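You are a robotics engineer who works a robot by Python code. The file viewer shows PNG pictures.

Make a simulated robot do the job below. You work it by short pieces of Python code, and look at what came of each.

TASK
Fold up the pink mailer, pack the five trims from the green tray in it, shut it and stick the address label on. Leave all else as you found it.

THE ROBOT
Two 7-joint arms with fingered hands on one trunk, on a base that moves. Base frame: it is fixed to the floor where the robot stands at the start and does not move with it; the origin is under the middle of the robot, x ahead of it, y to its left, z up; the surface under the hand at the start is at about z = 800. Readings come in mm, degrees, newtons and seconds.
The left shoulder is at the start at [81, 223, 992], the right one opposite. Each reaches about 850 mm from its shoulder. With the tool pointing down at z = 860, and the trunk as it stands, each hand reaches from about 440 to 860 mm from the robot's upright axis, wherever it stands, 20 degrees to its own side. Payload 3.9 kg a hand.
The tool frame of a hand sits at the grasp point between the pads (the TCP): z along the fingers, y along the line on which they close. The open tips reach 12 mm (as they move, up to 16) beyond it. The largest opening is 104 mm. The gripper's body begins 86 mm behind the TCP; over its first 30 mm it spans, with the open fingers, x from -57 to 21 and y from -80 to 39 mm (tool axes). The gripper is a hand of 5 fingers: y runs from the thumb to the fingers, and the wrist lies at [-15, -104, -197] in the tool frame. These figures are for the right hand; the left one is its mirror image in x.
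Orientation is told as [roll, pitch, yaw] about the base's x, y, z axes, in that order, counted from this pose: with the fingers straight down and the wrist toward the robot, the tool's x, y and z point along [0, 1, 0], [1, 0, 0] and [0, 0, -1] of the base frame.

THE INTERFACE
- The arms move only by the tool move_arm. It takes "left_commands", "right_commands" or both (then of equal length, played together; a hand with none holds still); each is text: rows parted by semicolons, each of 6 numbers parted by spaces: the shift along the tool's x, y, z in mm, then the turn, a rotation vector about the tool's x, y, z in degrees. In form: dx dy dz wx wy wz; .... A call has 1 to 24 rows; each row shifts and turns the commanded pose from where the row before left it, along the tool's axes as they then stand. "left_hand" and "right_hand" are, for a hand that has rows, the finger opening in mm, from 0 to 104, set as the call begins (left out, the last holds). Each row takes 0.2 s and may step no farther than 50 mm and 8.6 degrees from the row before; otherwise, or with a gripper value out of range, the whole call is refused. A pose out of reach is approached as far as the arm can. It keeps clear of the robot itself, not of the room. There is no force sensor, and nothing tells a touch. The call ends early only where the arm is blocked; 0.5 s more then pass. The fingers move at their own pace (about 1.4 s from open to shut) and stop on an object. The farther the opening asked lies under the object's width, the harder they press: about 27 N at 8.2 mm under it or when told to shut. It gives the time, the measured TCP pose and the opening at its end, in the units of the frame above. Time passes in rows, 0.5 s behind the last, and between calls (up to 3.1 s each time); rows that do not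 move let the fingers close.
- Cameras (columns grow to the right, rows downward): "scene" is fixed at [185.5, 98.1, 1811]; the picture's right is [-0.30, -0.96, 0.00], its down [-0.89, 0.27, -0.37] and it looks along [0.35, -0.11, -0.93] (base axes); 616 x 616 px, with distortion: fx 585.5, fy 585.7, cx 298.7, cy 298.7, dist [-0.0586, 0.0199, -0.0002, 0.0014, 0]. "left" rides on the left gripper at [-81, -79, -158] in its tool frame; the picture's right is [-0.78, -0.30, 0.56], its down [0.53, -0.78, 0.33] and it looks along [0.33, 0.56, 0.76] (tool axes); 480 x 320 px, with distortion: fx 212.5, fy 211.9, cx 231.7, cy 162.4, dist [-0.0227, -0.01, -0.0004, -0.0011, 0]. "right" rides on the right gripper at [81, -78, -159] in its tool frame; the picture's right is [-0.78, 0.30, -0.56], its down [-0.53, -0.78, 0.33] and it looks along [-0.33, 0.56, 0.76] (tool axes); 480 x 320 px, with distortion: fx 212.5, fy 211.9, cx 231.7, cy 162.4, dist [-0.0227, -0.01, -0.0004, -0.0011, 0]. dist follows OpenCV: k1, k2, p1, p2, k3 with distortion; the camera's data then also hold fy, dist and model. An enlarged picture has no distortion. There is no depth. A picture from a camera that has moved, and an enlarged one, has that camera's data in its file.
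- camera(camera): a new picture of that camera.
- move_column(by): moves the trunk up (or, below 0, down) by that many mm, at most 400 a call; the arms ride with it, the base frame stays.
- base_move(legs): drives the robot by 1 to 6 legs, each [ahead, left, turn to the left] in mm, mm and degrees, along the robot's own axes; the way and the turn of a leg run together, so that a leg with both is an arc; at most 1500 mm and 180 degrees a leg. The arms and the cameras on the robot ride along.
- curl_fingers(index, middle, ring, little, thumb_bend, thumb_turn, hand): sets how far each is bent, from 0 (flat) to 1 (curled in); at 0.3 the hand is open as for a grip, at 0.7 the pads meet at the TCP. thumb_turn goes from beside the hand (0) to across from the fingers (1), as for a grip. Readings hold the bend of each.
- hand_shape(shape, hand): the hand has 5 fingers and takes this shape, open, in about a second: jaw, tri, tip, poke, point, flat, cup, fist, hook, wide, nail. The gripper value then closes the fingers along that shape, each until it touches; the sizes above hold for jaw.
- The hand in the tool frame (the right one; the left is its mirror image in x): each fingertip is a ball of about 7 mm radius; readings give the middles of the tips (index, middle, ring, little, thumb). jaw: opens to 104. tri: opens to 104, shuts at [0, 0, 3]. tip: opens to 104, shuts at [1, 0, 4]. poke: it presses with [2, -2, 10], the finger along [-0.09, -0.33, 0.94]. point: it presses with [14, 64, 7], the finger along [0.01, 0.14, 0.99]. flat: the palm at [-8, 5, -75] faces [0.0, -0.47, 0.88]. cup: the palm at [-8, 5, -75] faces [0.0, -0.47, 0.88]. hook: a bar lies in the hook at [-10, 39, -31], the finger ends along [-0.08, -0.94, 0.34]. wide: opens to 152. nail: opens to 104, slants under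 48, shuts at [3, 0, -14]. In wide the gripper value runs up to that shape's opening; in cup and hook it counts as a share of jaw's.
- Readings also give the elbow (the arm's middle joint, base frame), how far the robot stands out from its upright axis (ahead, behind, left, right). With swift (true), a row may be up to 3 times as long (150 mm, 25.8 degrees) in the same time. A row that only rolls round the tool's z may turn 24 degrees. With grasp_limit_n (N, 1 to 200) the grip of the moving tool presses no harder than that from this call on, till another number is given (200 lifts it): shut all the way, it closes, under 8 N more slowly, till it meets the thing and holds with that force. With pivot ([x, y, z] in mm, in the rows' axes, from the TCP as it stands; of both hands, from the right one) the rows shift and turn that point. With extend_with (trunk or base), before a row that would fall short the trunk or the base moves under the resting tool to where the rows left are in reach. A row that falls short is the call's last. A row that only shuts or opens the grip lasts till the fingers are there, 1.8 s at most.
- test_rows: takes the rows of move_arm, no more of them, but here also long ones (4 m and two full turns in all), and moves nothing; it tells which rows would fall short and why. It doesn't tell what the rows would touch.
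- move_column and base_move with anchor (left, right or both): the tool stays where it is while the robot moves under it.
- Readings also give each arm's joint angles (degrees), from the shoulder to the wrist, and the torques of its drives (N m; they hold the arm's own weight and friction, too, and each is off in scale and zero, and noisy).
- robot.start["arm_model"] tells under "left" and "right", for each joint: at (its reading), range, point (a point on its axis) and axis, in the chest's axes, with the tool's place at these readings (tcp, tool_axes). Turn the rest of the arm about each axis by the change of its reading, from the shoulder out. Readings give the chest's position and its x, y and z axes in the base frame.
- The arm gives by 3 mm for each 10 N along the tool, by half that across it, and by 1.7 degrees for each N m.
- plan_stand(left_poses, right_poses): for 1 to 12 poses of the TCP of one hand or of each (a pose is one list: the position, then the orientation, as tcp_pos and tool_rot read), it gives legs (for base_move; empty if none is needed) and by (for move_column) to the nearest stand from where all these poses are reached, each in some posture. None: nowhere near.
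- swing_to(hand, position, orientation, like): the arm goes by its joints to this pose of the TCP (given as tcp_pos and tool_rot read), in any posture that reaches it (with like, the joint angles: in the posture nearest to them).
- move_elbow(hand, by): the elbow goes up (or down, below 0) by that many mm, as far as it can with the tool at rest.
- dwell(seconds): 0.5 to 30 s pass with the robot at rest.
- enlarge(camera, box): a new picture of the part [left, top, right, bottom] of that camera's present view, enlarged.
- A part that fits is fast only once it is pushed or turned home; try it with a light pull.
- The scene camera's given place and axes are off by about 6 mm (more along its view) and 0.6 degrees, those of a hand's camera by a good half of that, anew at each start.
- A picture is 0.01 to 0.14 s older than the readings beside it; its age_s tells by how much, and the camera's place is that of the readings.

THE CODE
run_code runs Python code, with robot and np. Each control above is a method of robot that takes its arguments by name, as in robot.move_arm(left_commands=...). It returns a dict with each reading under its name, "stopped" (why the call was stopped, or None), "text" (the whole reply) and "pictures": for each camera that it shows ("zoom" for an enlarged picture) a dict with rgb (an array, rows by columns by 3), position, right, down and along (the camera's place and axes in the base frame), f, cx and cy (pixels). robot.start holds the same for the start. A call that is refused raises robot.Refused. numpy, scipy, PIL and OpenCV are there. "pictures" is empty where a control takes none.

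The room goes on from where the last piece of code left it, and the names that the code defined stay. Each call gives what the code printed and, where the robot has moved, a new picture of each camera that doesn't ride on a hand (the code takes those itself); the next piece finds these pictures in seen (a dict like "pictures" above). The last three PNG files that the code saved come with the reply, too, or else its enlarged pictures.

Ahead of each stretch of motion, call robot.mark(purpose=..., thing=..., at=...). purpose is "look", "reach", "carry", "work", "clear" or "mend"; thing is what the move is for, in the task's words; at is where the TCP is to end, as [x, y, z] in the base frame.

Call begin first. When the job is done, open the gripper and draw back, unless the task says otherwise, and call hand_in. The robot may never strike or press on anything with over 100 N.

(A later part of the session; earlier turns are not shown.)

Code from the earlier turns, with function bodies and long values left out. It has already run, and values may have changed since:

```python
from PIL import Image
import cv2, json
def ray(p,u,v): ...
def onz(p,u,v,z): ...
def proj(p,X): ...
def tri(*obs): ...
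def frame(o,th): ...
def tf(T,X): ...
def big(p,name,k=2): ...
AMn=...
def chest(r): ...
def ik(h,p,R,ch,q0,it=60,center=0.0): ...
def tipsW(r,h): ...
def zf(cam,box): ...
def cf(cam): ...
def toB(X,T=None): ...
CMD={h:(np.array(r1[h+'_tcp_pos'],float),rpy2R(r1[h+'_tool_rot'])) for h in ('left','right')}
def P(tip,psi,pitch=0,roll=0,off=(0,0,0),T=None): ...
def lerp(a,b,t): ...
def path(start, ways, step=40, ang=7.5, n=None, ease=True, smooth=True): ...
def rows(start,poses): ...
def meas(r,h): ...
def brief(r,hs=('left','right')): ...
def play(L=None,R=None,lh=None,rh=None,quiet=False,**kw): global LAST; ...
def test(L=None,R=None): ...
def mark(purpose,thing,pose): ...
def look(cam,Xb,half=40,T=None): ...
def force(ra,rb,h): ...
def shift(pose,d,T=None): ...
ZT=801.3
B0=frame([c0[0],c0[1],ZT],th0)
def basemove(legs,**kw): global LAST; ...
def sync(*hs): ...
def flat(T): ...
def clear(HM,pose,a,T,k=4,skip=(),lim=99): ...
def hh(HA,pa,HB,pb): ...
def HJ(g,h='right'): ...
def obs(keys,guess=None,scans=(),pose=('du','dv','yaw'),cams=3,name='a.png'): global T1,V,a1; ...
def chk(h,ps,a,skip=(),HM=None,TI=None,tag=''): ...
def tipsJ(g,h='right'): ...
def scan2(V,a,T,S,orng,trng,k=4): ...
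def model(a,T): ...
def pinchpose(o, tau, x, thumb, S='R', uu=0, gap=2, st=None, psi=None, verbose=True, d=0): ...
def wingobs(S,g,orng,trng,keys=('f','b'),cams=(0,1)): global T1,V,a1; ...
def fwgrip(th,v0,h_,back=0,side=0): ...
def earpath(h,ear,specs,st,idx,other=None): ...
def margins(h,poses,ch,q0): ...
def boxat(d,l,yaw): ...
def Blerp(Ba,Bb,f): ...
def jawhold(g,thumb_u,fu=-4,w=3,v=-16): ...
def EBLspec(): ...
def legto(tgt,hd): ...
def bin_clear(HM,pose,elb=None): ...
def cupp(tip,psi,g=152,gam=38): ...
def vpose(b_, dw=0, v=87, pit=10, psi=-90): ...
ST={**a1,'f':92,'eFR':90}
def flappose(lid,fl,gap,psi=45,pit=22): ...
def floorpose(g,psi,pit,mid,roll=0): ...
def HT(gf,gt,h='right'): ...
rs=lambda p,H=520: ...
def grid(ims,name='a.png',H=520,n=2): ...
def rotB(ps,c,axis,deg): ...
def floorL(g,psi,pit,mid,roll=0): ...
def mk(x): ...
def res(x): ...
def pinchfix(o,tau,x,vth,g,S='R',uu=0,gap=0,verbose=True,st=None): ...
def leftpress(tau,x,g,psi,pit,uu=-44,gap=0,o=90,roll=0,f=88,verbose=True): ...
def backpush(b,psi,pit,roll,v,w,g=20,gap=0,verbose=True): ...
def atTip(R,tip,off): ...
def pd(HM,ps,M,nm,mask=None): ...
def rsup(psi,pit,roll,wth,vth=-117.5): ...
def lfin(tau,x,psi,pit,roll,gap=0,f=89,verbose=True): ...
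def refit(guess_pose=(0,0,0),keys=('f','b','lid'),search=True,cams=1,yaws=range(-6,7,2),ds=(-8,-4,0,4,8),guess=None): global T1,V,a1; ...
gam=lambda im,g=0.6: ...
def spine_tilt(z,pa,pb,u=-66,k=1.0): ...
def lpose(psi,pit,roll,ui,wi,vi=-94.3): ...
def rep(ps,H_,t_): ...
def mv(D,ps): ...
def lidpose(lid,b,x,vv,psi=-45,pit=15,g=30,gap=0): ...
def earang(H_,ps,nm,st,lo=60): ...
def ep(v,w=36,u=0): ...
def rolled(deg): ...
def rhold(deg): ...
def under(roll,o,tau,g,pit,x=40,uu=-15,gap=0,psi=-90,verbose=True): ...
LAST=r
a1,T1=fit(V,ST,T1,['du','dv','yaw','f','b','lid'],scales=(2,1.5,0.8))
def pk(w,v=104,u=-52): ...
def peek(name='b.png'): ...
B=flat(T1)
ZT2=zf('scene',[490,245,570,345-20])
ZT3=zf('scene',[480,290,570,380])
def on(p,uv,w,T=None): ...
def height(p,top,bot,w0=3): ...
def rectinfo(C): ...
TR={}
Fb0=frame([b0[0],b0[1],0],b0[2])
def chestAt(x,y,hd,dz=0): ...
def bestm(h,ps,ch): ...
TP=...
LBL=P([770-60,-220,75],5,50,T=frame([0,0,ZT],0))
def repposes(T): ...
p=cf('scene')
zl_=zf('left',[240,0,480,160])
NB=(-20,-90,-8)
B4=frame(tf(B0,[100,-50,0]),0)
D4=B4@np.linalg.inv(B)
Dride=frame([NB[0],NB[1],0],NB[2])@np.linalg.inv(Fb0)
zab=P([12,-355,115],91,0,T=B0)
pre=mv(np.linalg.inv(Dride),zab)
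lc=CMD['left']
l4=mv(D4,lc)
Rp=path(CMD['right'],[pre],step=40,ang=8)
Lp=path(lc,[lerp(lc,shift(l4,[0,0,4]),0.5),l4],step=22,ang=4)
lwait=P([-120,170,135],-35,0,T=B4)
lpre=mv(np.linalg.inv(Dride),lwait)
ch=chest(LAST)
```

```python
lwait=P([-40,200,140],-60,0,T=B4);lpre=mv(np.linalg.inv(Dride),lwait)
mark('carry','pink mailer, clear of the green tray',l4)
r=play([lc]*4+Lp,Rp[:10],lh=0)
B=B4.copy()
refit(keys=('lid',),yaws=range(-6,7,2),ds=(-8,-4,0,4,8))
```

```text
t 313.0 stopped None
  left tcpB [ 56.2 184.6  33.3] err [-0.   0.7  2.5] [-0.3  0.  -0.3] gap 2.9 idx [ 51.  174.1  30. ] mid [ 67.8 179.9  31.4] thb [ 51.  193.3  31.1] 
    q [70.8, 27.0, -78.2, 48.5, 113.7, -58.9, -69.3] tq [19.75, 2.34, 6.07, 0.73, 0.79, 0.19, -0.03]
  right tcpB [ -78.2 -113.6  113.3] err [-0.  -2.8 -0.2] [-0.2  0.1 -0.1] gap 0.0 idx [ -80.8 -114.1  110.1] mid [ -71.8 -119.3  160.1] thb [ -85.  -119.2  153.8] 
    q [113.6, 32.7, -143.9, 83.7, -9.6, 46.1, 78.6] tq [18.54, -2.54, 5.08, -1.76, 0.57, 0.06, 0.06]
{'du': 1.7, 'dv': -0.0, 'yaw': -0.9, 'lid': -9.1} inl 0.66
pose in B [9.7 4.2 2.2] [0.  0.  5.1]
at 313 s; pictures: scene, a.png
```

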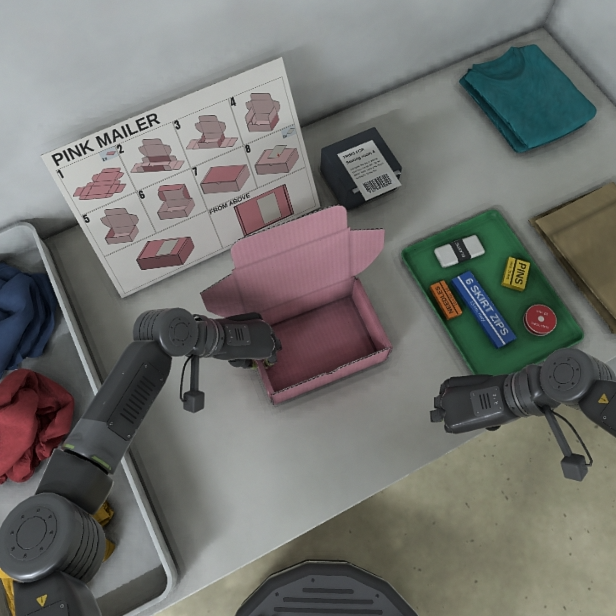

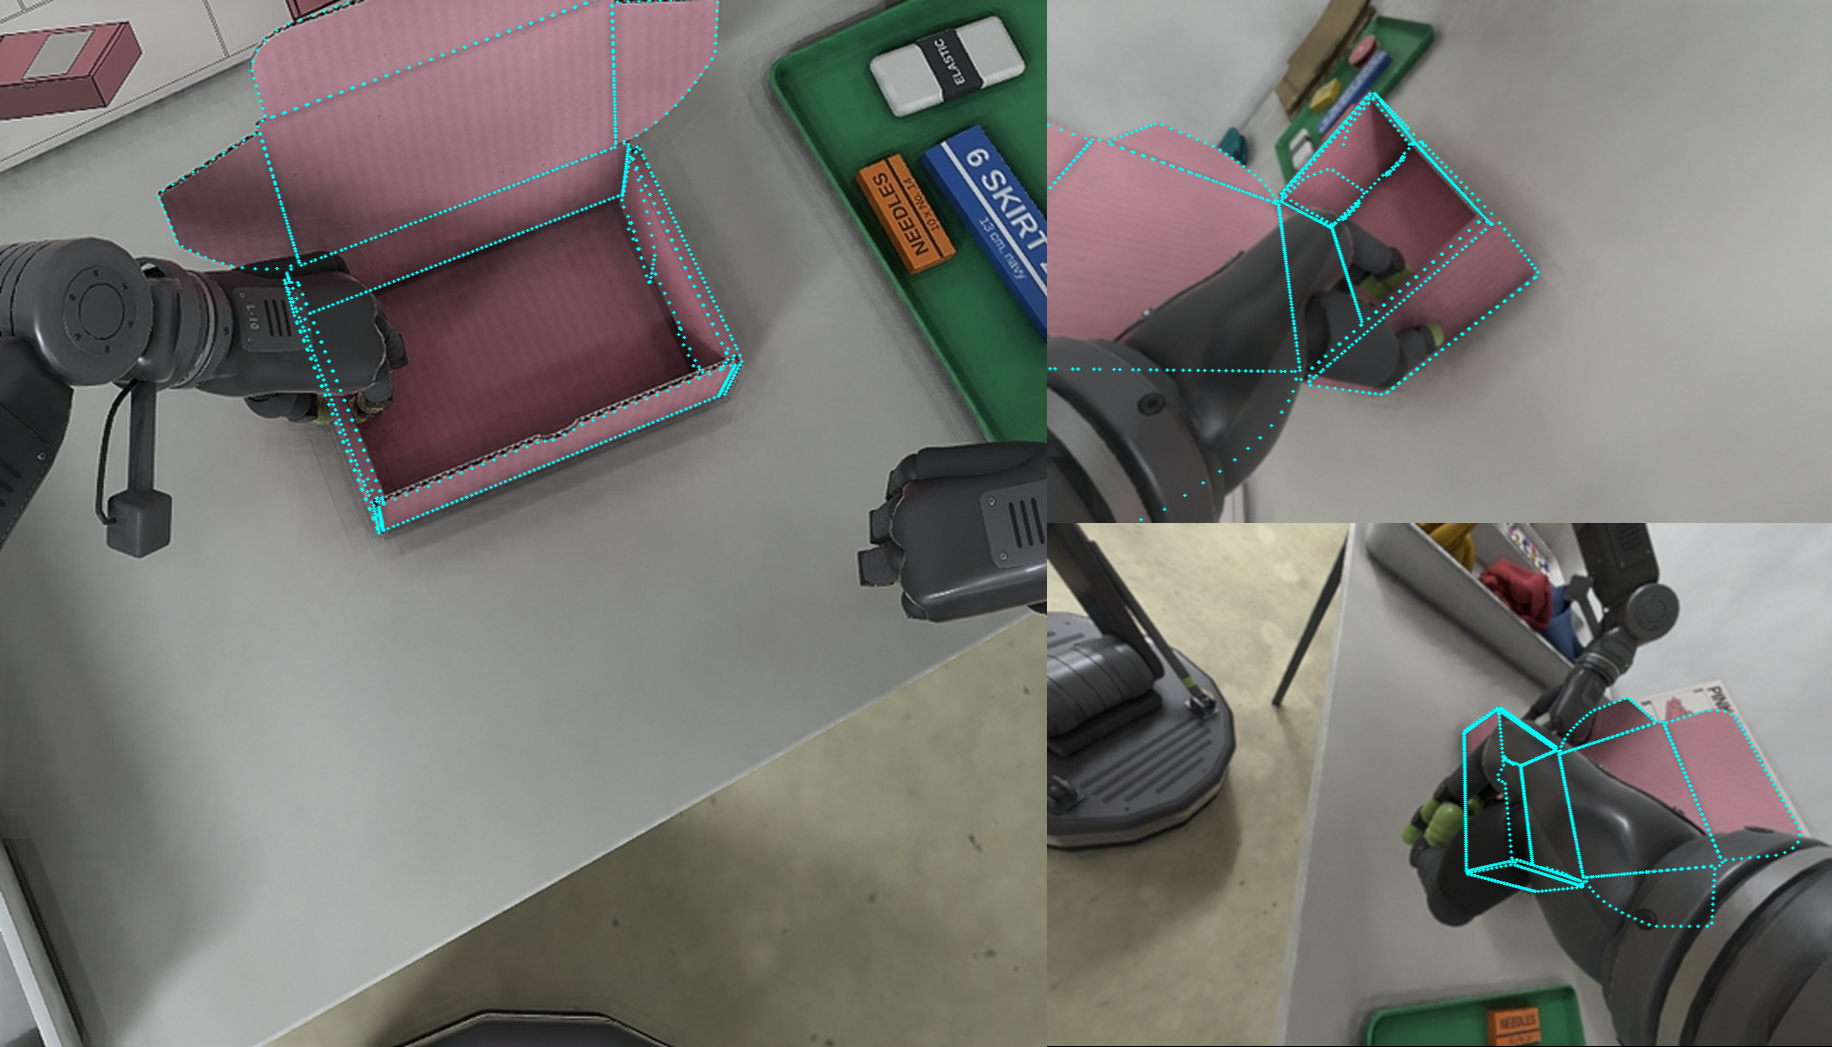

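```python
B=flat(T1);SBOX=[120,150,440,470]
lc=CMD['left']
Lp=[lc,lc]+path(lc,[shift(lc,[0,4,60]),lpre],step=42)
print([clear(HJ(30,'left'),a,ST,B,1)[0][:3] for a in Lp],[bin_clear(HJ(30,'left'),a) for a in Lp])
Rq=path(CMD['right'],[pre],n=4)
test(Lp,Rq)
mark('clear','pink mailer',lpre)
r=play(Lp,Rq,lh=34)
r=robot.hand_shape(shape='jaw',hand='right');LAST=r
print(r['right_elbow'],r['stands out'],legto(NB[:2],NB[2]))
```

```text
Traceback (most recent call last):
  File "code266", line 4, in <module>
    print([clear(HJ(30,'left'),a,ST,B,1)[0][:3] for a in Lp],[bin_clear(HJ(30,'left'),a) for a in Lp])
           ~~~~~~~~~~~~~~~~~~~~~~~~~~~~~^^^
IndexError: list index out of range
at 313 s; pictures: none, as the robot has not moved
```

```python
def c1(H_,ps,a=None,T=None):
    o=clear(H_,ps,ST if a is None else a,B if T is None else T,1,lim=1e4);return o[0][:3]
print([c1(HJ(30,'left'),a) for a in Lp],[bin_clear(HJ(30,'left'),a) for a in Lp])
Rq=path(CMD['right'],[pre],n=4)
tx=robot.test_rows(left_commands=rows(CMD['left'],Lp),right_commands=rows(CMD['right'],Rq+[Rq[-1]]*(len(Lp)-4)))['text'];print(tx[:300])
if tx.startswith('every row'):
    mark('clear','pink mailer',lpre)
    r=play(Lp,Rq,lh=34)
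    r=robot.hand_shape(shape='jaw',hand='right');LAST=r
    print(r['right_elbow'],r['stands out'],legto(NB[:2],NB[2]))
```

```text
[(9.4, 'th3', 'oL'), (9.4, 'th3', 'oL'), (10.8, 'idx3', 'iL'), (11.7, 'idx3', 'iL'), (26.1, 'mid3', 'oL'), (49.4, 'mid2', 'oL'), (81.9, 'mid2', 'oL'), (116.9, 'mid2', 'oL'), (152.9, 'mid2', 'oL'), (188.8, 'mid2', 'oL'), (203.3, 'mid1', 'oL')] [148.2, 148.2, 163.6, 182.3, 154.9, 120.9, 89.6, 63.8, 40.8, 37.2, 40.3]
every row is in reach
left fingertips at the last pose, as now bent (base frame): [[347.0, 304.0, 939.0], [364.0, 311.0, 940.0], [379.0, 319.0, 943.0], [391.0, 324.0, 955.0], [345.0, 323.0, 941.0]]
right fingertips at the last pose, as now bent (base frame): [[259.0, -193.0, 913.0], [270.0, -197.0, 
t 316.1 stopped None
  left tcpB [-99.2 344.3 141.2] err [-1.   0.5  1.2] [-0.3  0.1 -0.2] gap 35.1 idx [-99.1 319.2 136.8] mid [-83.5 323.5 137.8] thb [-105.5  368.7  137.7] 
    q [72.6, 81.4, -78.2, 110.2, 103.0, -51.0, -30.5] tq [9.44, 3.83, 7.41, -0.86, 0.41, 0.45, -0.08]
  right tcpB [-232.3 -152.1  113.7] err [ 0.3  1.5 -1.3] [-0.1  0.3 -0.3] gap 0.0 idx [-235.1 -152.4  110.6] mid [-224.6 -156.6  160.5] thb [-237.9 -154.5  154.7] 
    q [108.9, 32.7, -137.9, 75.1, -19.3, 60.1, 77.4] tq [19.16, -1.7, 5.44, -2.0, 0.68, 0.21, 0.03]
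[15.9, -326.3, 1264.7] [579.0, 363.0, 611.0, 467.0] [166.98633862660543, -190.09542197037956, 10.3]
at 317 s; pictures: scene
```

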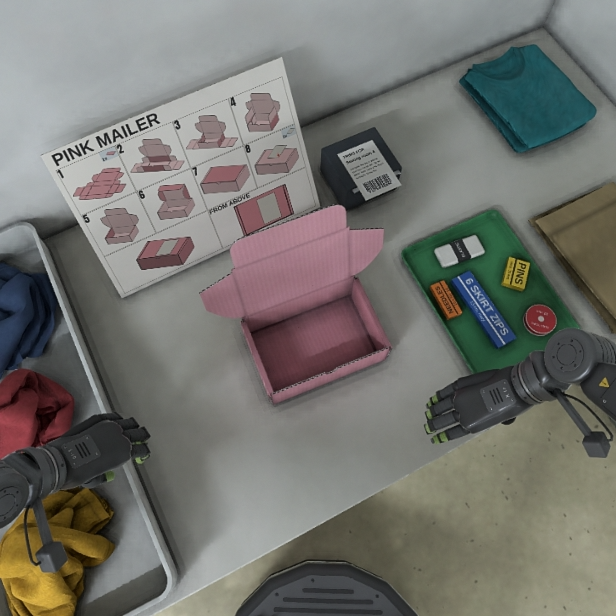

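```python
refit(keys=('lid','b','f'),yaws=range(-2,3,2),ds=(-2,0,2));B=flat(T1)
ZN=zf('scene',[410,262,490,342]);Image.fromarray(ZN['rgb']).save('b.png')
ZL=zf('scene',[312,118,412,218])
robot.mark(purpose='reach',thing='pack of skirt zips',at=[round(float(x),1) for x in zab[0]])
r=basemove([legto(NB[:2],NB[2])]);sync('left','right');brief(r);print(toB(CMD['right'][0],B0),r['chest position'],r['trunk travel left (down, up)'])
VR=cf('right');big(VR,'c.png',3)
```

```text
{'du': -1.6, 'dv': 1.1, 'yaw': 0.1, 'lid': -7.1, 'b': 85.0, 'f': 90.3} inl 0.72
pose in B [0.4 1.1 2.2] [0.  0.  0.1]
base [-139.2, 132.8, -18.3] -> [-22.7, -87.7, -7.7] None
t 319.5 stopped None
  left tcpB [-32.7 200.5 143.3] err [0. 0. 0.] [0. 0. 0.] gap 35.1 idx [-27.9 175.9 139. ] mid [-13.4 183.  140.1] thb [-43.3 223.4 139.7] 
    q [72.6, 81.4, -78.2, 110.4, 102.7, -50.7, -30.4] tq [9.11, 4.61, 7.37, -0.66, 0.39, 0.47, -0.06]
  right tcpB [ -73.7 -314.8  114.2] err [0. 0. 0.] [0. 0. 0.] gap 97.6 idx [ -85.3 -259.9  110.3] mid [ -68.  -255.5  110.2] thb [ -67.8 -373.7  113.2] 
    q [108.9, 32.7, -137.9, 75.1, -19.3, 60.2, 77.4] tq [18.89, -1.89, 5.54, -2.02, 0.72, 0.23, 0.04]
[  14.3 -355.   114.2] [-40.8, -85.2, 1191.8] [-306.0, 85.0]
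at 320 s; pictures: scene, a.png, b.png, c.png
```

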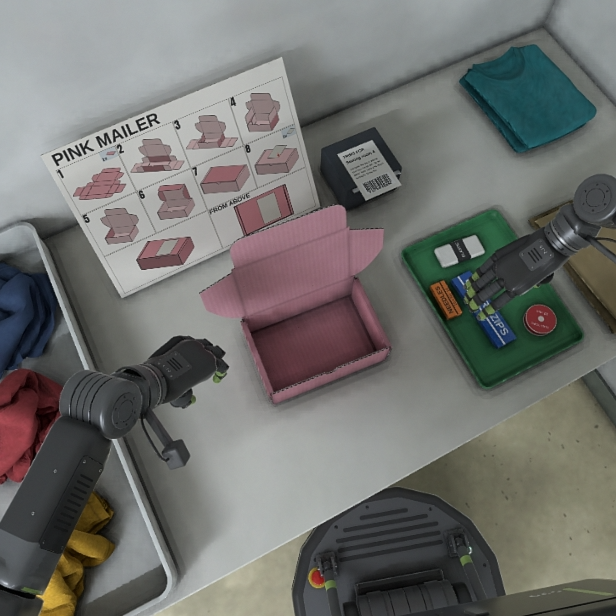

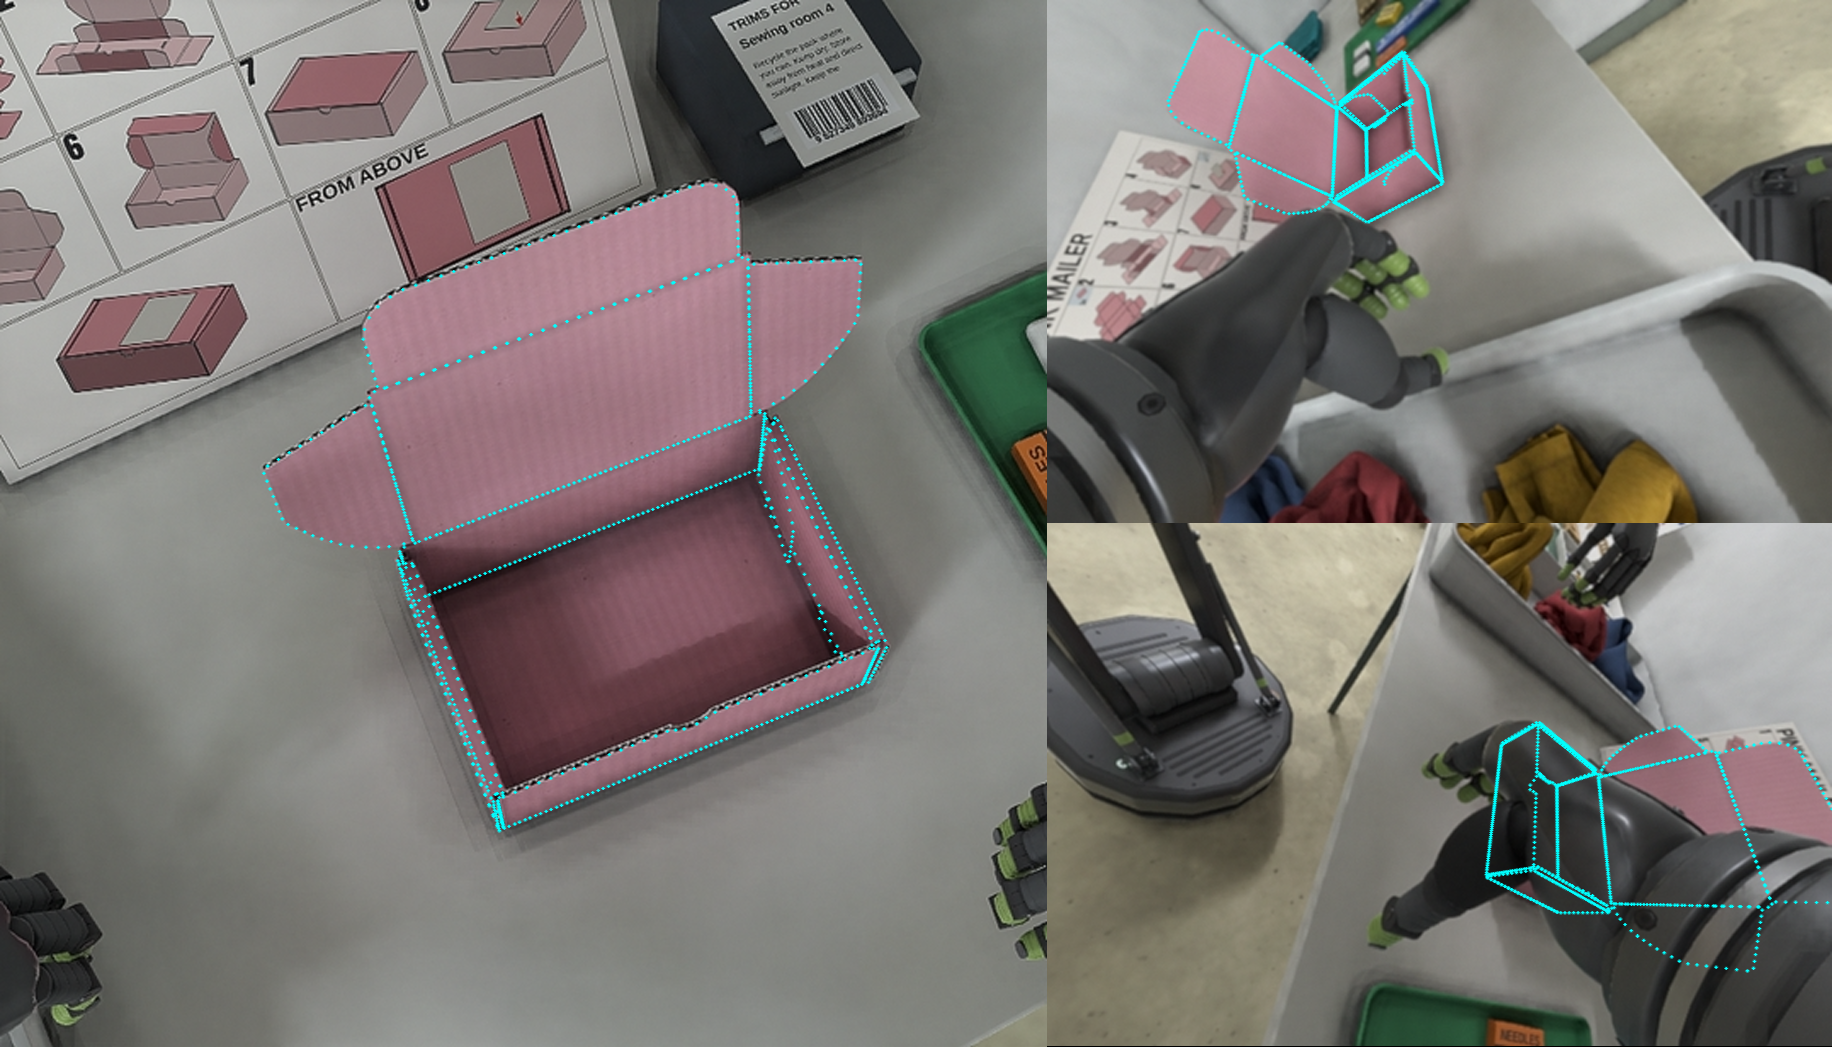

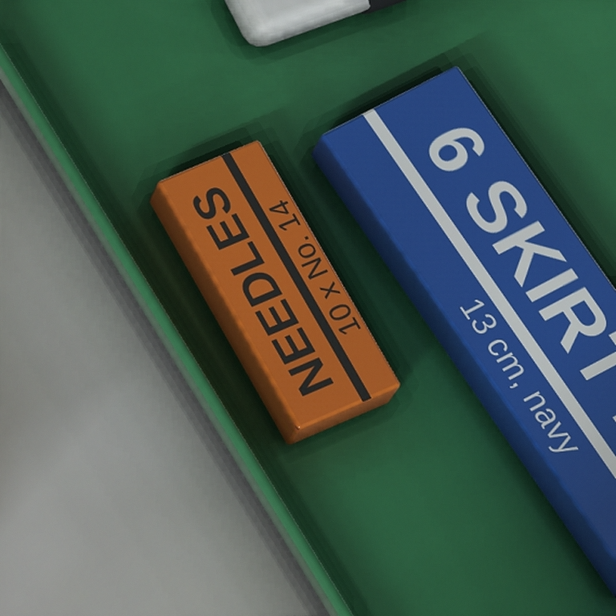

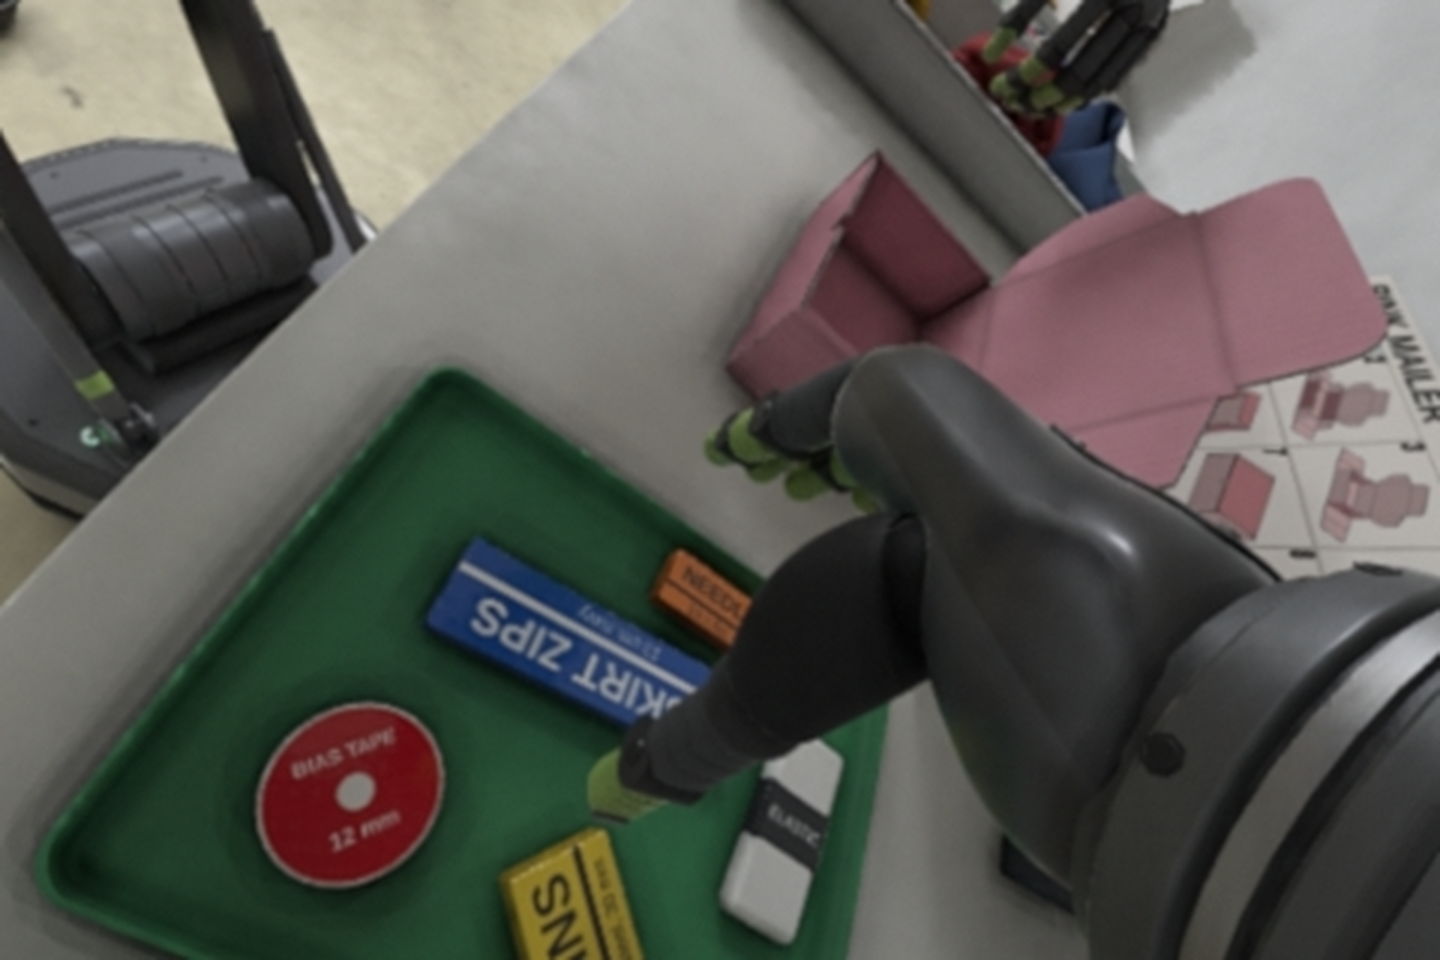

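```python
ST.update(lid=-7,b=85,f=90)
ZR=zf('right',[75,160,315,320]);k=2.5;im=cv2.resize(ZR['rgb'],None,fx=k,fy=k,interpolation=cv2.INTER_CUBIC)
TR['needles']=rectinfo([on(ZN,q,14) for q in ((160,180),(258,141),(399,385),(299,428))]);print(TR['needles'],height(ZN,(299,428),(289,444)))
def rcorn(c,l1,a1_,l2,a2_,w):
    e1=np.array([np.cos(np.radians(a1_)),np.sin(np.radians(a1_))])*l1/2;e2=np.array([np.cos(np.radians(a2_)),np.sin(np.radians(a2_))])*l2/2
    return np.array([np.r_[c+s1*e1+s2*e2,w] for s1,s2 in((-1,-1),(1,-1),(1,1),(-1,1))])
for nm,w in (('pins',15.5),('zips',14),('elastic',11),('needles',14)):
    for uv in proj(ZR,tf(B0,rcorn(*TR[nm],w+2.2))): cv2.circle(im,tuple(int(x) for x in (uv+0.5)*k),3,(0,255,255),-1)
uv=proj(ZR,tf(B0,[*TR['reel'][0],17.2]))[0];cv2.circle(im,tuple(int(x) for x in (uv+0.5)*k),3,(0,255,255),-1)
Image.fromarray(im).save('a.png');print(ZR['rgb'].shape)
for a,b in (((ZT3,415,198),(355/3,791/3)),((ZT3,125,388),(478/3,538/3)),((ZT3,246,323),(427/3,614/3)),((ZT2,102,287),(597/3,828/3)),((ZT2,261,335),(510/3,878/3))):
    X,e=tri(a,(VR,b[0]-0.33,b[1]-0.33));print(toB(X,B0),e)
```

```text
(array([  81.1, -302.4]), np.float64(26.8), np.float64(-93.2), np.float64(69.2), np.float64(177.0)) (np.float64(10.75), np.float64(0.2))
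(320, 480, 3)
[ -29.1 -436.2   16.5] [0.3, 0.3]
[ -39.1 -337.1   15.4] [0.4, 0.4]
[ -39.4 -374.6   18.3] [0.5, 0.5]
[  61.3 -415.5   14.7] [1.0, 1.0]
[  33.7 -441.8   17.9] [0.1, 0.1]
at 322 s; pictures: a.png
```

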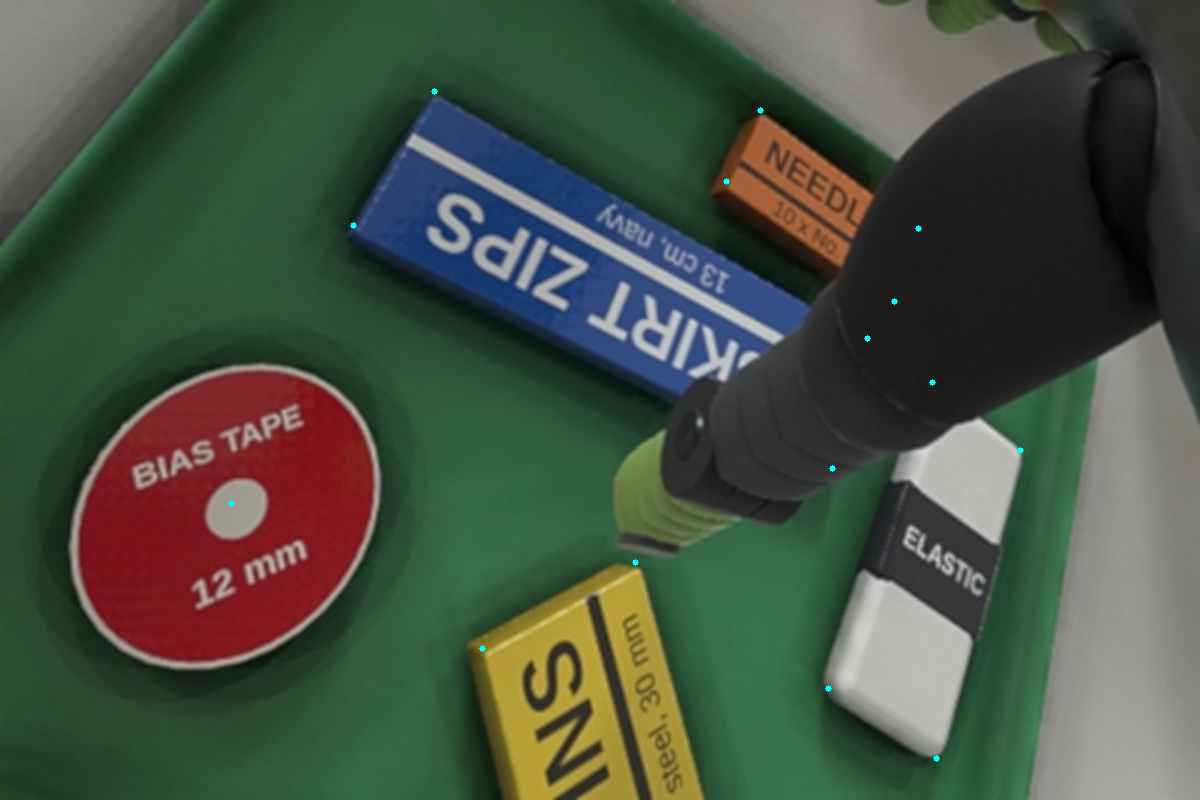

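```python
TT=B0
gz=P([6,-355.3,14],91.5,0,T=TT)
pz=P([7,29,14],0,0)
def up(ps,h): return ps[0]+np.array([0,0,h]),ps[1]
for g in (39,50): print(g,clear(HJ(g),pz,ST,B,4))
carry=[up(gz,50),(lerp(gz,pz,0.22)[0]*[1,1,0]+[0,0,ZT+108],lerp(gz,pz,0.3)[1]),(lerp(gz,pz,0.8)[0]*[1,1,0]+[0,0,ZT+112],lerp(gz,pz,0.93)[1]),up(pz,75),pz]
ch=chest(LAST)
print(margins('right',[gz]+carry,ch,LAST['right_joint angles']))
test(R=[gz]+carry)
ZP=np.array([[x,y,z_] for x in np.linspace(-29-74,-29+74,16) for y in (-19.5,19.5) for z_ in (0,11)]);HZ=(ZP,np.zeros(len(ZP)),['item']*len(ZP))
Cp=path(gz,carry,step=45,ang=8.3);print(len(Cp))
for b in Cp: print(toB(b[0]).round(),c1(HJ(39),b),c1(HZ,b),hh(HJ(39),b,HJ(34,'left'),CMD['left'])[0])
```

```text
39 [(1.6, 'mid3', 'base', 'in', (33, 18)), (2.0, 'idx3', 'base', 'in', (33, 35)), (2.4, 'mid1', 'b', 'in', (41, 19)), (2.4, 'mid2', 'b', 'in', (41, 19))]
50 [(0.0, 'mid1', 'b', 'in', (44, 19)), (0.0, 'mid2', 'b', 'in', (44, 19)), (1.6, 'mid3', 'base', 'in', (39, 17)), (2.1, 'idx3', 'base', 'in', (39, 34))]
[30, 39, 35, 14, 14, 14]
right hand would fall short: row 4, 5, 6 (row 4: joint 5, 7 at its end (1 is at the shoulder); short by 74.0 mm and 21.0 degrees; another posture of the arm reaches the last pose; with extend_with the robot looks for a place from which the rows are in reach)
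right fingertips at the last pose, as now bent (base frame): [[539.0, 24.0, 812.0], [545.0, 7.0, 812.0], [547.0, -10.0, 816.0], [545.0, -25.0, 835.0], [426.0, 7.0, 813.0]]
16
[ -82. -316.   41.] (142.6, 'mid1', 'oR') (167.4, 'item', 'flR') 417.9
[ -79. -303.   71.] (133.9, 'mid1', 'oR') (149.6, 'item', 'flR') 399.5
[ -73. -281.   84.] (118.4, 'mid1', 'oR') (136.5, 'item', 'flR') 376.5
[ -68. -260.   96.] (105.8, 'mid2', 'oR') (124.9, 'item', 'flR') 355.2
[ -62. -237.  107.] (91.6, 'idx2', 'oR') (97.7, 'item', 'oR') 334.7
[ -55. -210.  109.] (71.5, 'idx2', 'oR') (67.2, 'item', 'oR') 310.9
[ -48. -183.  109.] (53.5, 'idx3', 'oR') (40.5, 'item', 'oR') 286.2
[ -41. -156.  110.] (36.6, 'idx3', 'oR') (28.3, 'item', 'oR') 262.1
[ -34. -129.  110.] (29.7, 'idx3', 'oR') (28.8, 'item', 'iR') 239.2
[ -27. -101.  111.] (29.9, 'mid3', 'iR') (29.3, 'item', 'iR') 217.5
[-20. -74. 111.] (35.6, 'ring3', 'iR') (29.8, 'item', 'iR') 193.5
[-12. -46. 111.] (37.4, 'mid1', 'lid') (29.6, 'item', 'iR') 151.0
[ -2.  -7. 101.] (25.7, 'mid1', 'lid') (19.5, 'item', 'iR') 100.5
[ 6. 27. 76.] (12.6, 'mid1', 'lid') (19.4, 'item', 'eBR') 53.9
[ 7. 29. 32.] (4.0, 'mid1', 'b') (18.9, 'item', 'base') 43.2
[ 7. 29. 14.] (1.6, 'mid3', 'base') (1.1, 'item', 'base') 42.3
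at 324 s; pictures: scene
```

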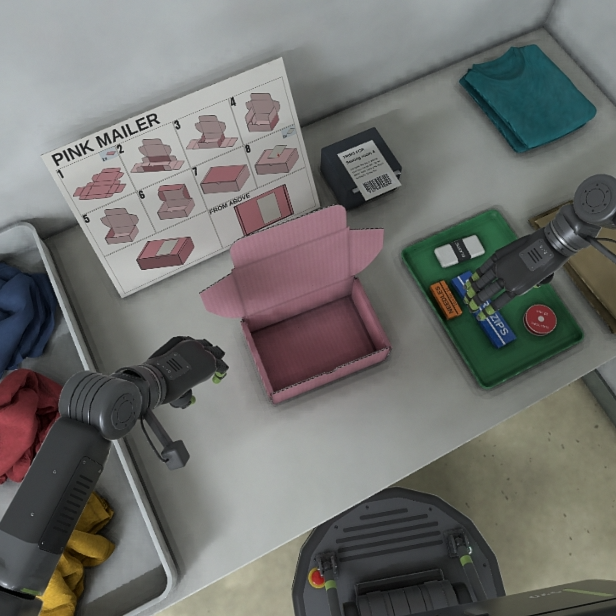

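```python
print(AMn['right']['rng'].T)
pz=P([1,29,14],0,2)
rng_=np.random.default_rng(0)
def postures(h,ps,ch,n=60):
    R_=AMn[h]['rng'];out=[]
    for i in range(n):
        q0=R_[:,0]+(R_[:,1]-R_[:,0])*rng_.random(7);q,e,m,pts=ik(h,*ps,ch,q0,it=50)
        if e<1: out.append((round(pts[3][2]),round(m),q.round().astype(int).tolist()))
    return sorted(out)
for nm,ps in (('hover',CMD['right']),('gz',gz),('pz',pz)):
    print(nm)
    for o in postures('right',ps,ch,50)[::2]: print('  ',o)
```

```text
[[ -66.  -23. -147.    2. -164. -115. -172.]
 [ 170.  147.  147.  144.  164.  115.  172.]]
hover
   (994, 0, [49, 20, -17, 75, -110, 115, 102])
   (1061, 21, [61, 36, -50, 75, 97, -94, -76])
   (1127, 35, [76, 42, -79, 75, -65, 80, 100])
   (1256, 2, [106, -21, 132, 75, 82, 93, 26])
   (1267, 6, [110, 31, -141, 75, -16, 60, 75])
   (1289, 0, [112, -14, 147, 75, -111, -83, -151])
gz
   (948, 1, [39, 11, -5, 69, 51, -114, -94])
   (975, 14, [43, 24, -27, 69, 73, -101, -87])
   (1000, 22, [47, 30, -40, 69, -96, 93, 94])
   (1012, 25, [50, 32, -46, 69, 89, -90, -85])
   (1083, 42, [67, 39, -80, 69, 112, -73, -88])
   (1105, 46, [73, 40, -91, 69, -60, 69, 89])
   (1135, 41, [81, 39, -106, 69, -49, 63, 85])
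   (1160, 0, [88, -23, 119, 69, 98, 94, 23])
   (1192, 13, [95, 32, -134, 69, -23, 55, 72])
   (1220, 0, [100, -12, 147, 69, 74, 77, 24])
   (1220, 0, [100, -12, 147, 69, 74, 77, 24])
pz
   (936, 0, [29, -23, -40, 72, 161, 74, -148])
   (936, 0, [29, -23, -39, 72, -19, -74, 32])
   (936, 0, [29, -23, -39, 72, -19, -74, 32])
   (949, 8, [39, -15, -54, 72, -5, -77, 45])
   (960, 11, [43, -12, -61, 72, 1, -77, 51])
   (1005, 0, [56, -7, -78, 72, -164, 75, -115])
   (1005, 0, [56, -7, -78, 72, -164, 75, -115])
   (1005, 0, [56, -7, -78, 72, -164, 75, -115])
   (1149, 11, [86, -12, -118, 72, 48, -58, 95])
   (1167, 9, [89, -14, -124, 72, -129, 54, -81])
   (1219, 0, [100, -23, -141, 72, 64, -42, 110])
at 324 s; pictures: none, as the robot has not moved
```

```python
def tst(h,start,poses):
    tx=robot.test_rows(**{h+'_commands':rows(start,poses)})['text'];return tx.split('\n')[0][:170]
TW=frame([0,0,ZT],0)
gx,gy=gz[0][:2];px,py=pz[0][:2];print(gz[0],pz[0])
for nm,mids in dict(
  a=[P([gx-10,gy+30,110],55,0,T=TW),P([gx,gy+120,115],12,0,T=TW)],
  b=[P([gx-30,gy+30,115],60,15,T=TW),P([gx-20,gy+130,120],18,18,T=TW)],
  c=[P([gx-60,gy+60,120],65,15,T=TW),P([gx-60,gy+170,125],25,22,T=TW)],
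  d=[P([gx,gy+110,115],85,12,T=TW),P([gx,gy+230,120],45,20,T=TW)],
  e=[P([gx,gy+110,115],75,-12,T=TW),P([gx,gy+230,120],35,-12,T=TW)],
  f=[P([gx,gy+110,125],75,25,T=TW),P([gx,gy+230,130],35,30,T=TW)]).items():
    print(nm,tst('right',CMD['right'],[gz,up(gz,50)]+mids+[up(pz,90),pz]))
```

```text
[ 427.9 -339.9  815.3] [479.3  10.9 815.3]
a right hand would fall short: row 4, 5, 6 (row 4: joint 5, 7 at its end (1 is at the shoulder); short by 22.0 mm and 11.0 degrees; another posture of the arm reaches the l
b every row is in reach
c every row is in reach
d every row is in reach
e right hand would fall short: row 4, 5, 6 (row 4: joint 5, 7 at its end (1 is at the shoulder); short by 8.0 mm and 3.0 degrees; another posture of the arm reaches the las
f every row is in reach
at 326 s; pictures: scene
```

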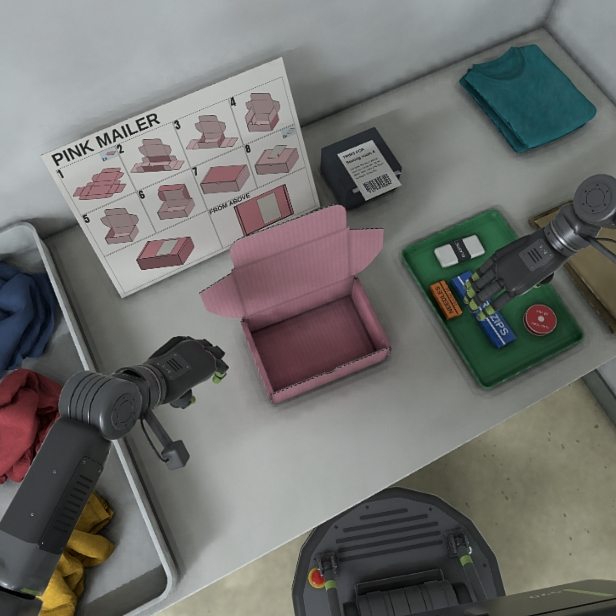

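```python
mark('reach','pack of skirt zips',gz)
Rp=path(CMD['right'],[up(gz,30),gz],step=26);rA=LAST
r=play(R=Rp,rh=58);print(force(rA,r,'right'),toB(tipsW(r,'right'),B0))
z=cf('right');z2=look('right',[6,-355,10],70,T=B0);grid([z['rgb'],gam(z2['rgb'])],'a.png',H=560)
```

```text
t 327.5 stopped None
  right tcpB [ -84.3 -310.5   15.1] err [-2.3  5.2  1.1] [ 0.2 -0.1 -0.2] gap 59.3 idx [ -93.7 -274.2   11.1] mid [ -77.2 -272.4   11. ] thb [ -80.4 -347.5   12.2] 
    q [90.5, 35.5, -123.9, 70.7, -33.5, 56.4, 78.2] tq [18.77, 0.13, 5.65, -0.74, 0.68, 0.2, -0.04]
[ 0.7  0.2 -0. ] [[  -2.7 -313.1   11.1]
 [  13.9 -312.5   11. ]
 [  31.1 -312.2   15.8]
 [  45.4 -310.7   27.3]
 [   5.3 -387.1   12.2]]
at 327 s; pictures: scene, a.png
```

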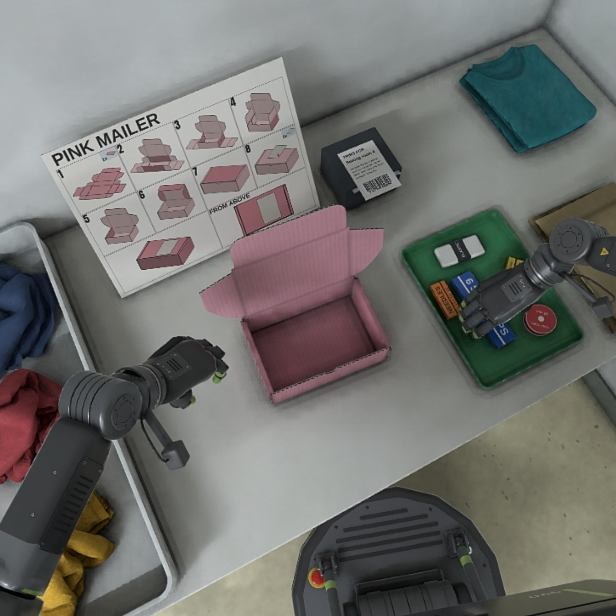

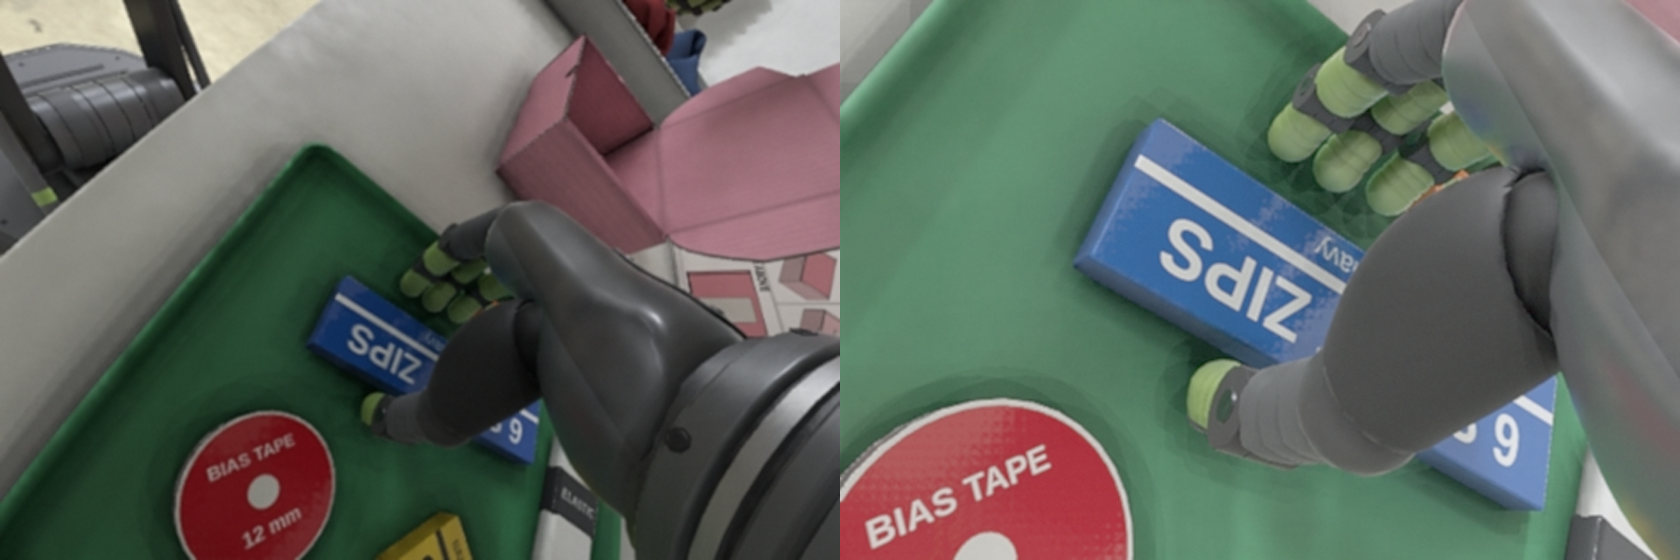

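```python
def intool(p,uv,zt,h='right',k=1.0):
    tp,R=meas(LAST,h);o,d=ray(p,uv[0]/k,uv[1]/k);o=(o-tp)@R;d=d@R;return (o+d*(zt-o[2])/d[2]).round(1)
print([intool(z2,q,-0.5,k=1.75) for q in ((322,120),(240,258),(698,500))])
CMD['right']=shift(CMD['right'],[-1.5,3.5,1.0])
mark('reach','pack of skirt zips',gz)
r=play(R=[up(gz,-0.5)],quiet=True)
r=play(R=[up(gz,-0.5)],rh=0,grasp_limit_n=18);print(force(rA,r,'right'),r['right_fingertips'])
z2=look('right',[6,-355,10],70,T=B0);big({'rgb':gam(z2['rgb'])},'a.png',2)
```

```text
[array([41.3, 14.6, -0.5]), array([ 43.6, -26. ,  -0.5]), array([-104.4,  -21.8,   -0.5])]
t 328.9 stopped None
  right tcpB [ -79.7 -314.3   14. ] err [2.3 1.4 0.5] [ 0.2 -0.3 -0.3] gap 44.5 idx [ -88.2 -287.9    9.4] mid [ -71.3 -285.7    9.4] thb [ -76.7 -347.    10.6] 
    q [90.2, 35.4, -123.6, 69.4, -33.2, 57.2, 77.5] tq [17.28, -0.44, 4.41, -0.46, 0.23, -0.01, 0.02]
[ 0.4 -0.1  4.3] [[6.0, 27.1, 4.6], [-11.1, 27.7, 4.7], [-28.0, 27.9, 0.2], [-42.7, 27.6, -10.6], [0.1, -32.8, 3.3]]
at 329 s; pictures: scene, a.png
```

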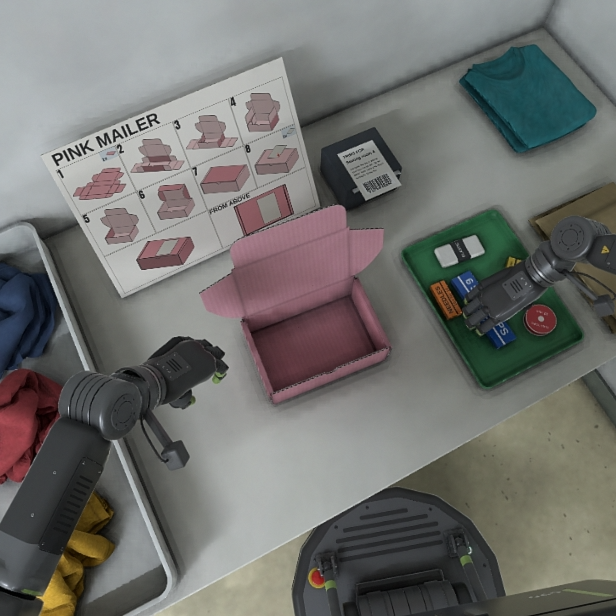

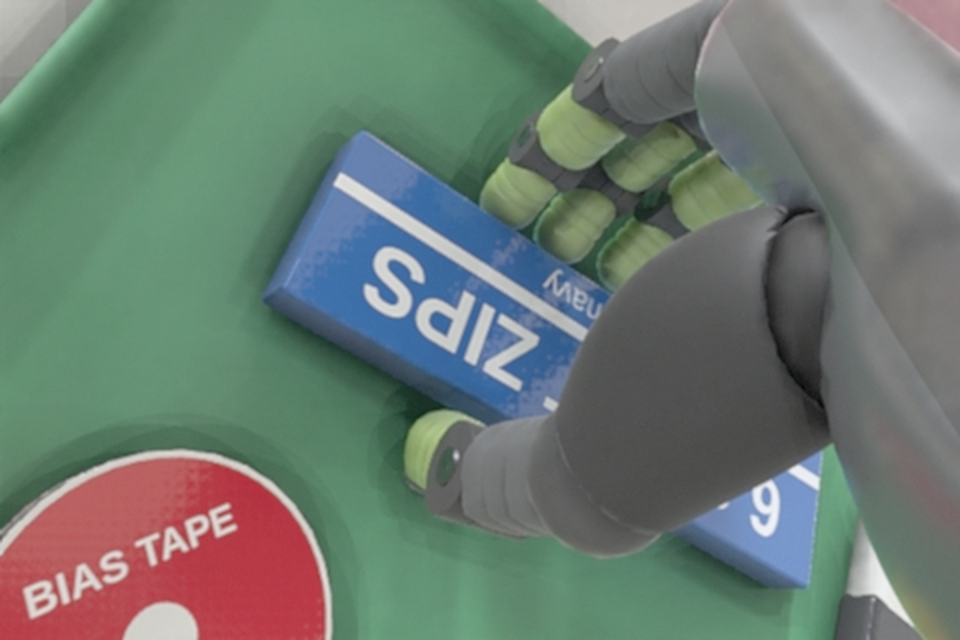

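```python
mark('carry','pack of skirt zips',pz)
r=play(R=[up(gz,0.7),up(gz,0.7),up(gz,0.7),up(gz,4),up(gz,14),up(gz,32)]);print(r['right_fingertips'])
z2=zf('right',[100,90,340,250]);grid([gam(z2['rgb']),look('scene',[20,-355,30],80,T=B0)['rgb']],'a.png',H=560)
```

```text
t 330.5 stopped None
  right tcpB [ -79.9 -317.1   47.4] err [ 2.1 -1.4  1.4] [ 0.1 -0.3 -0.3] gap 30.4 idx [ -86.9 -295.3   42.8] mid [ -71.  -294.2   43.4] thb [ -79.2 -343.4   44.4] 
    q [94.3, 37.0, -123.8, 72.7, -33.8, 58.8, 80.3] tq [18.64, -0.43, 6.21, -1.22, 0.84, 0.25, 0.05]
[[5.0, 22.4, 4.6], [-11.0, 22.0, 4.1], [-26.9, 21.6, 0.2], [-43.0, 18.1, -12.0], [1.8, -26.2, 3.0]]
at 331 s; pictures: scene, a.png
```

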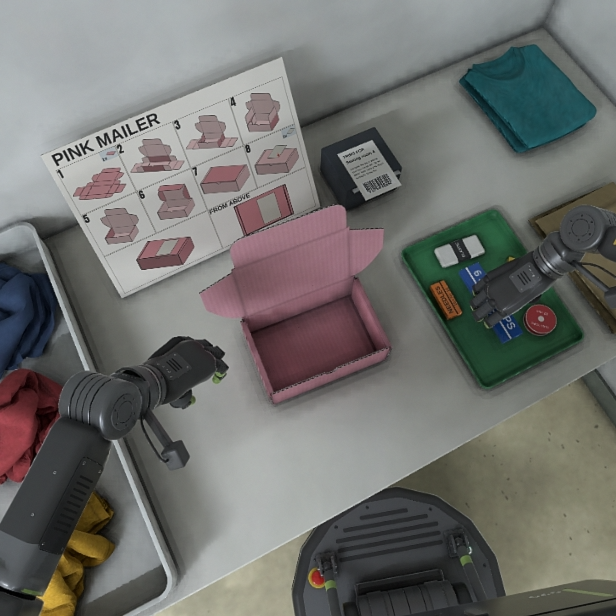

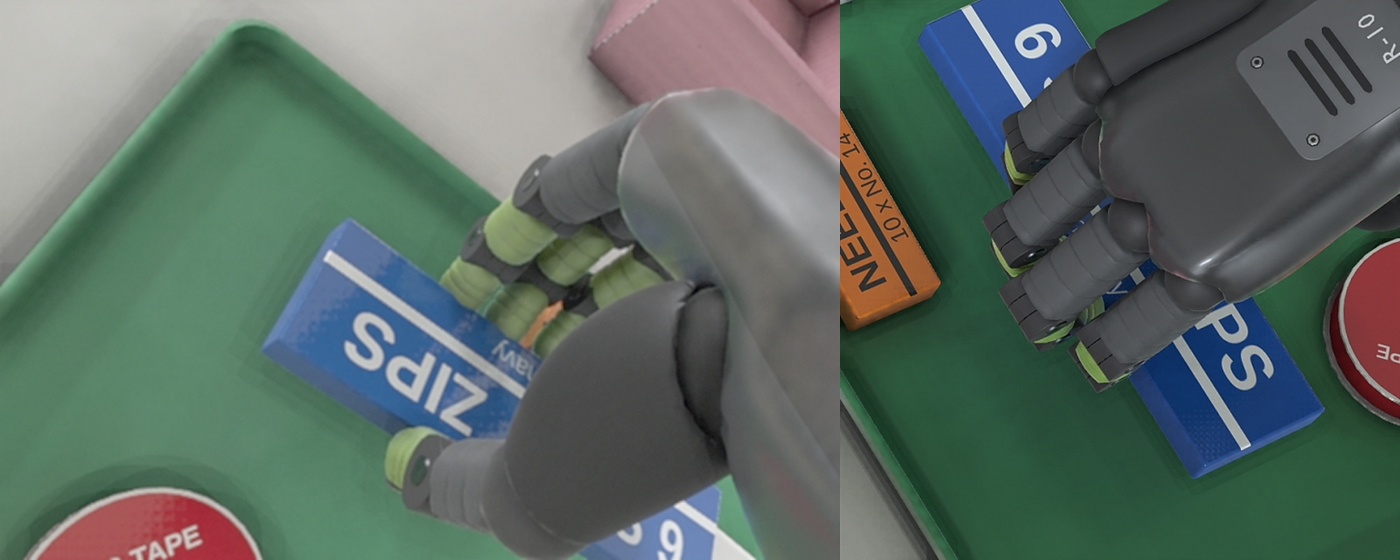

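```python
zs=look('scene',[20,-355,30],80,T=B0);ks=560/616;tp,Rt=meas(LAST,'right')
for a,b in (((352,219),(356,464)),((268,338),(483,408))):
    X,e=tri((z2,a[0]/1.75,a[1]/1.75),(zs,b[0]/ks,b[1]/ks));print(((X-tp)@Rt).round(1),e)
print(intool(z2,(720,489),-3,k=1.75),intool(zs,(90,22),-3,k=ks))
pz=P([1,30,15],0,1)
mids=[P([gx,gy+20,85],97,5,T=TW),P([gx+5,gy+120,118],82,15,T=TW),P([gx+15,gy+235,122],42,20,T=TW),up(P([-3,24,0],4,8),112),up(pz,70),up(pz,22)]
Cp=path(CMD['right'],mids,step=45,ang=8.3);print(len(Cp),tst('right',CMD['right'],Cp+[pz]))
print([(c1(HJ(36),b)[0],c1(HZ,b)[0],hh(HJ(39),b,HJ(34,'left'),CMD['left'])[0]) for b in Cp])
```

```text
[44.9 21.7  1.5] [0.1, 0.1]
[ 48.7 -18.8   1. ] [0.8, 0.8]
[-98.3  11.7  -3. ] [-101.1   14.6   -3. ]
16 every row is in reach
[(136.3, 148.2, 401.8), (115.4, 116.7, 367.0), (86.7, 85.7, 328.5), (69.8, 61.6, 295.0), (56.0, 52.9, 274.6), (48.4, 44.8, 256.5), (45.4, 37.6, 236.2), (34.1, 34.1, 216.4), (33.6, 34.0, 196.6), (34.7, 32.3, 174.5), (36.7, 30.2, 153.4), (40.3, 28.6, 133.8), (38.9, 30.2, 106.7), (25.7, 28.6, 70.2), (14.6, 21.7, 51.0), (11.7, 22.0, 49.3)]
at 331 s; pictures: scene, 1268_zoom.png
```

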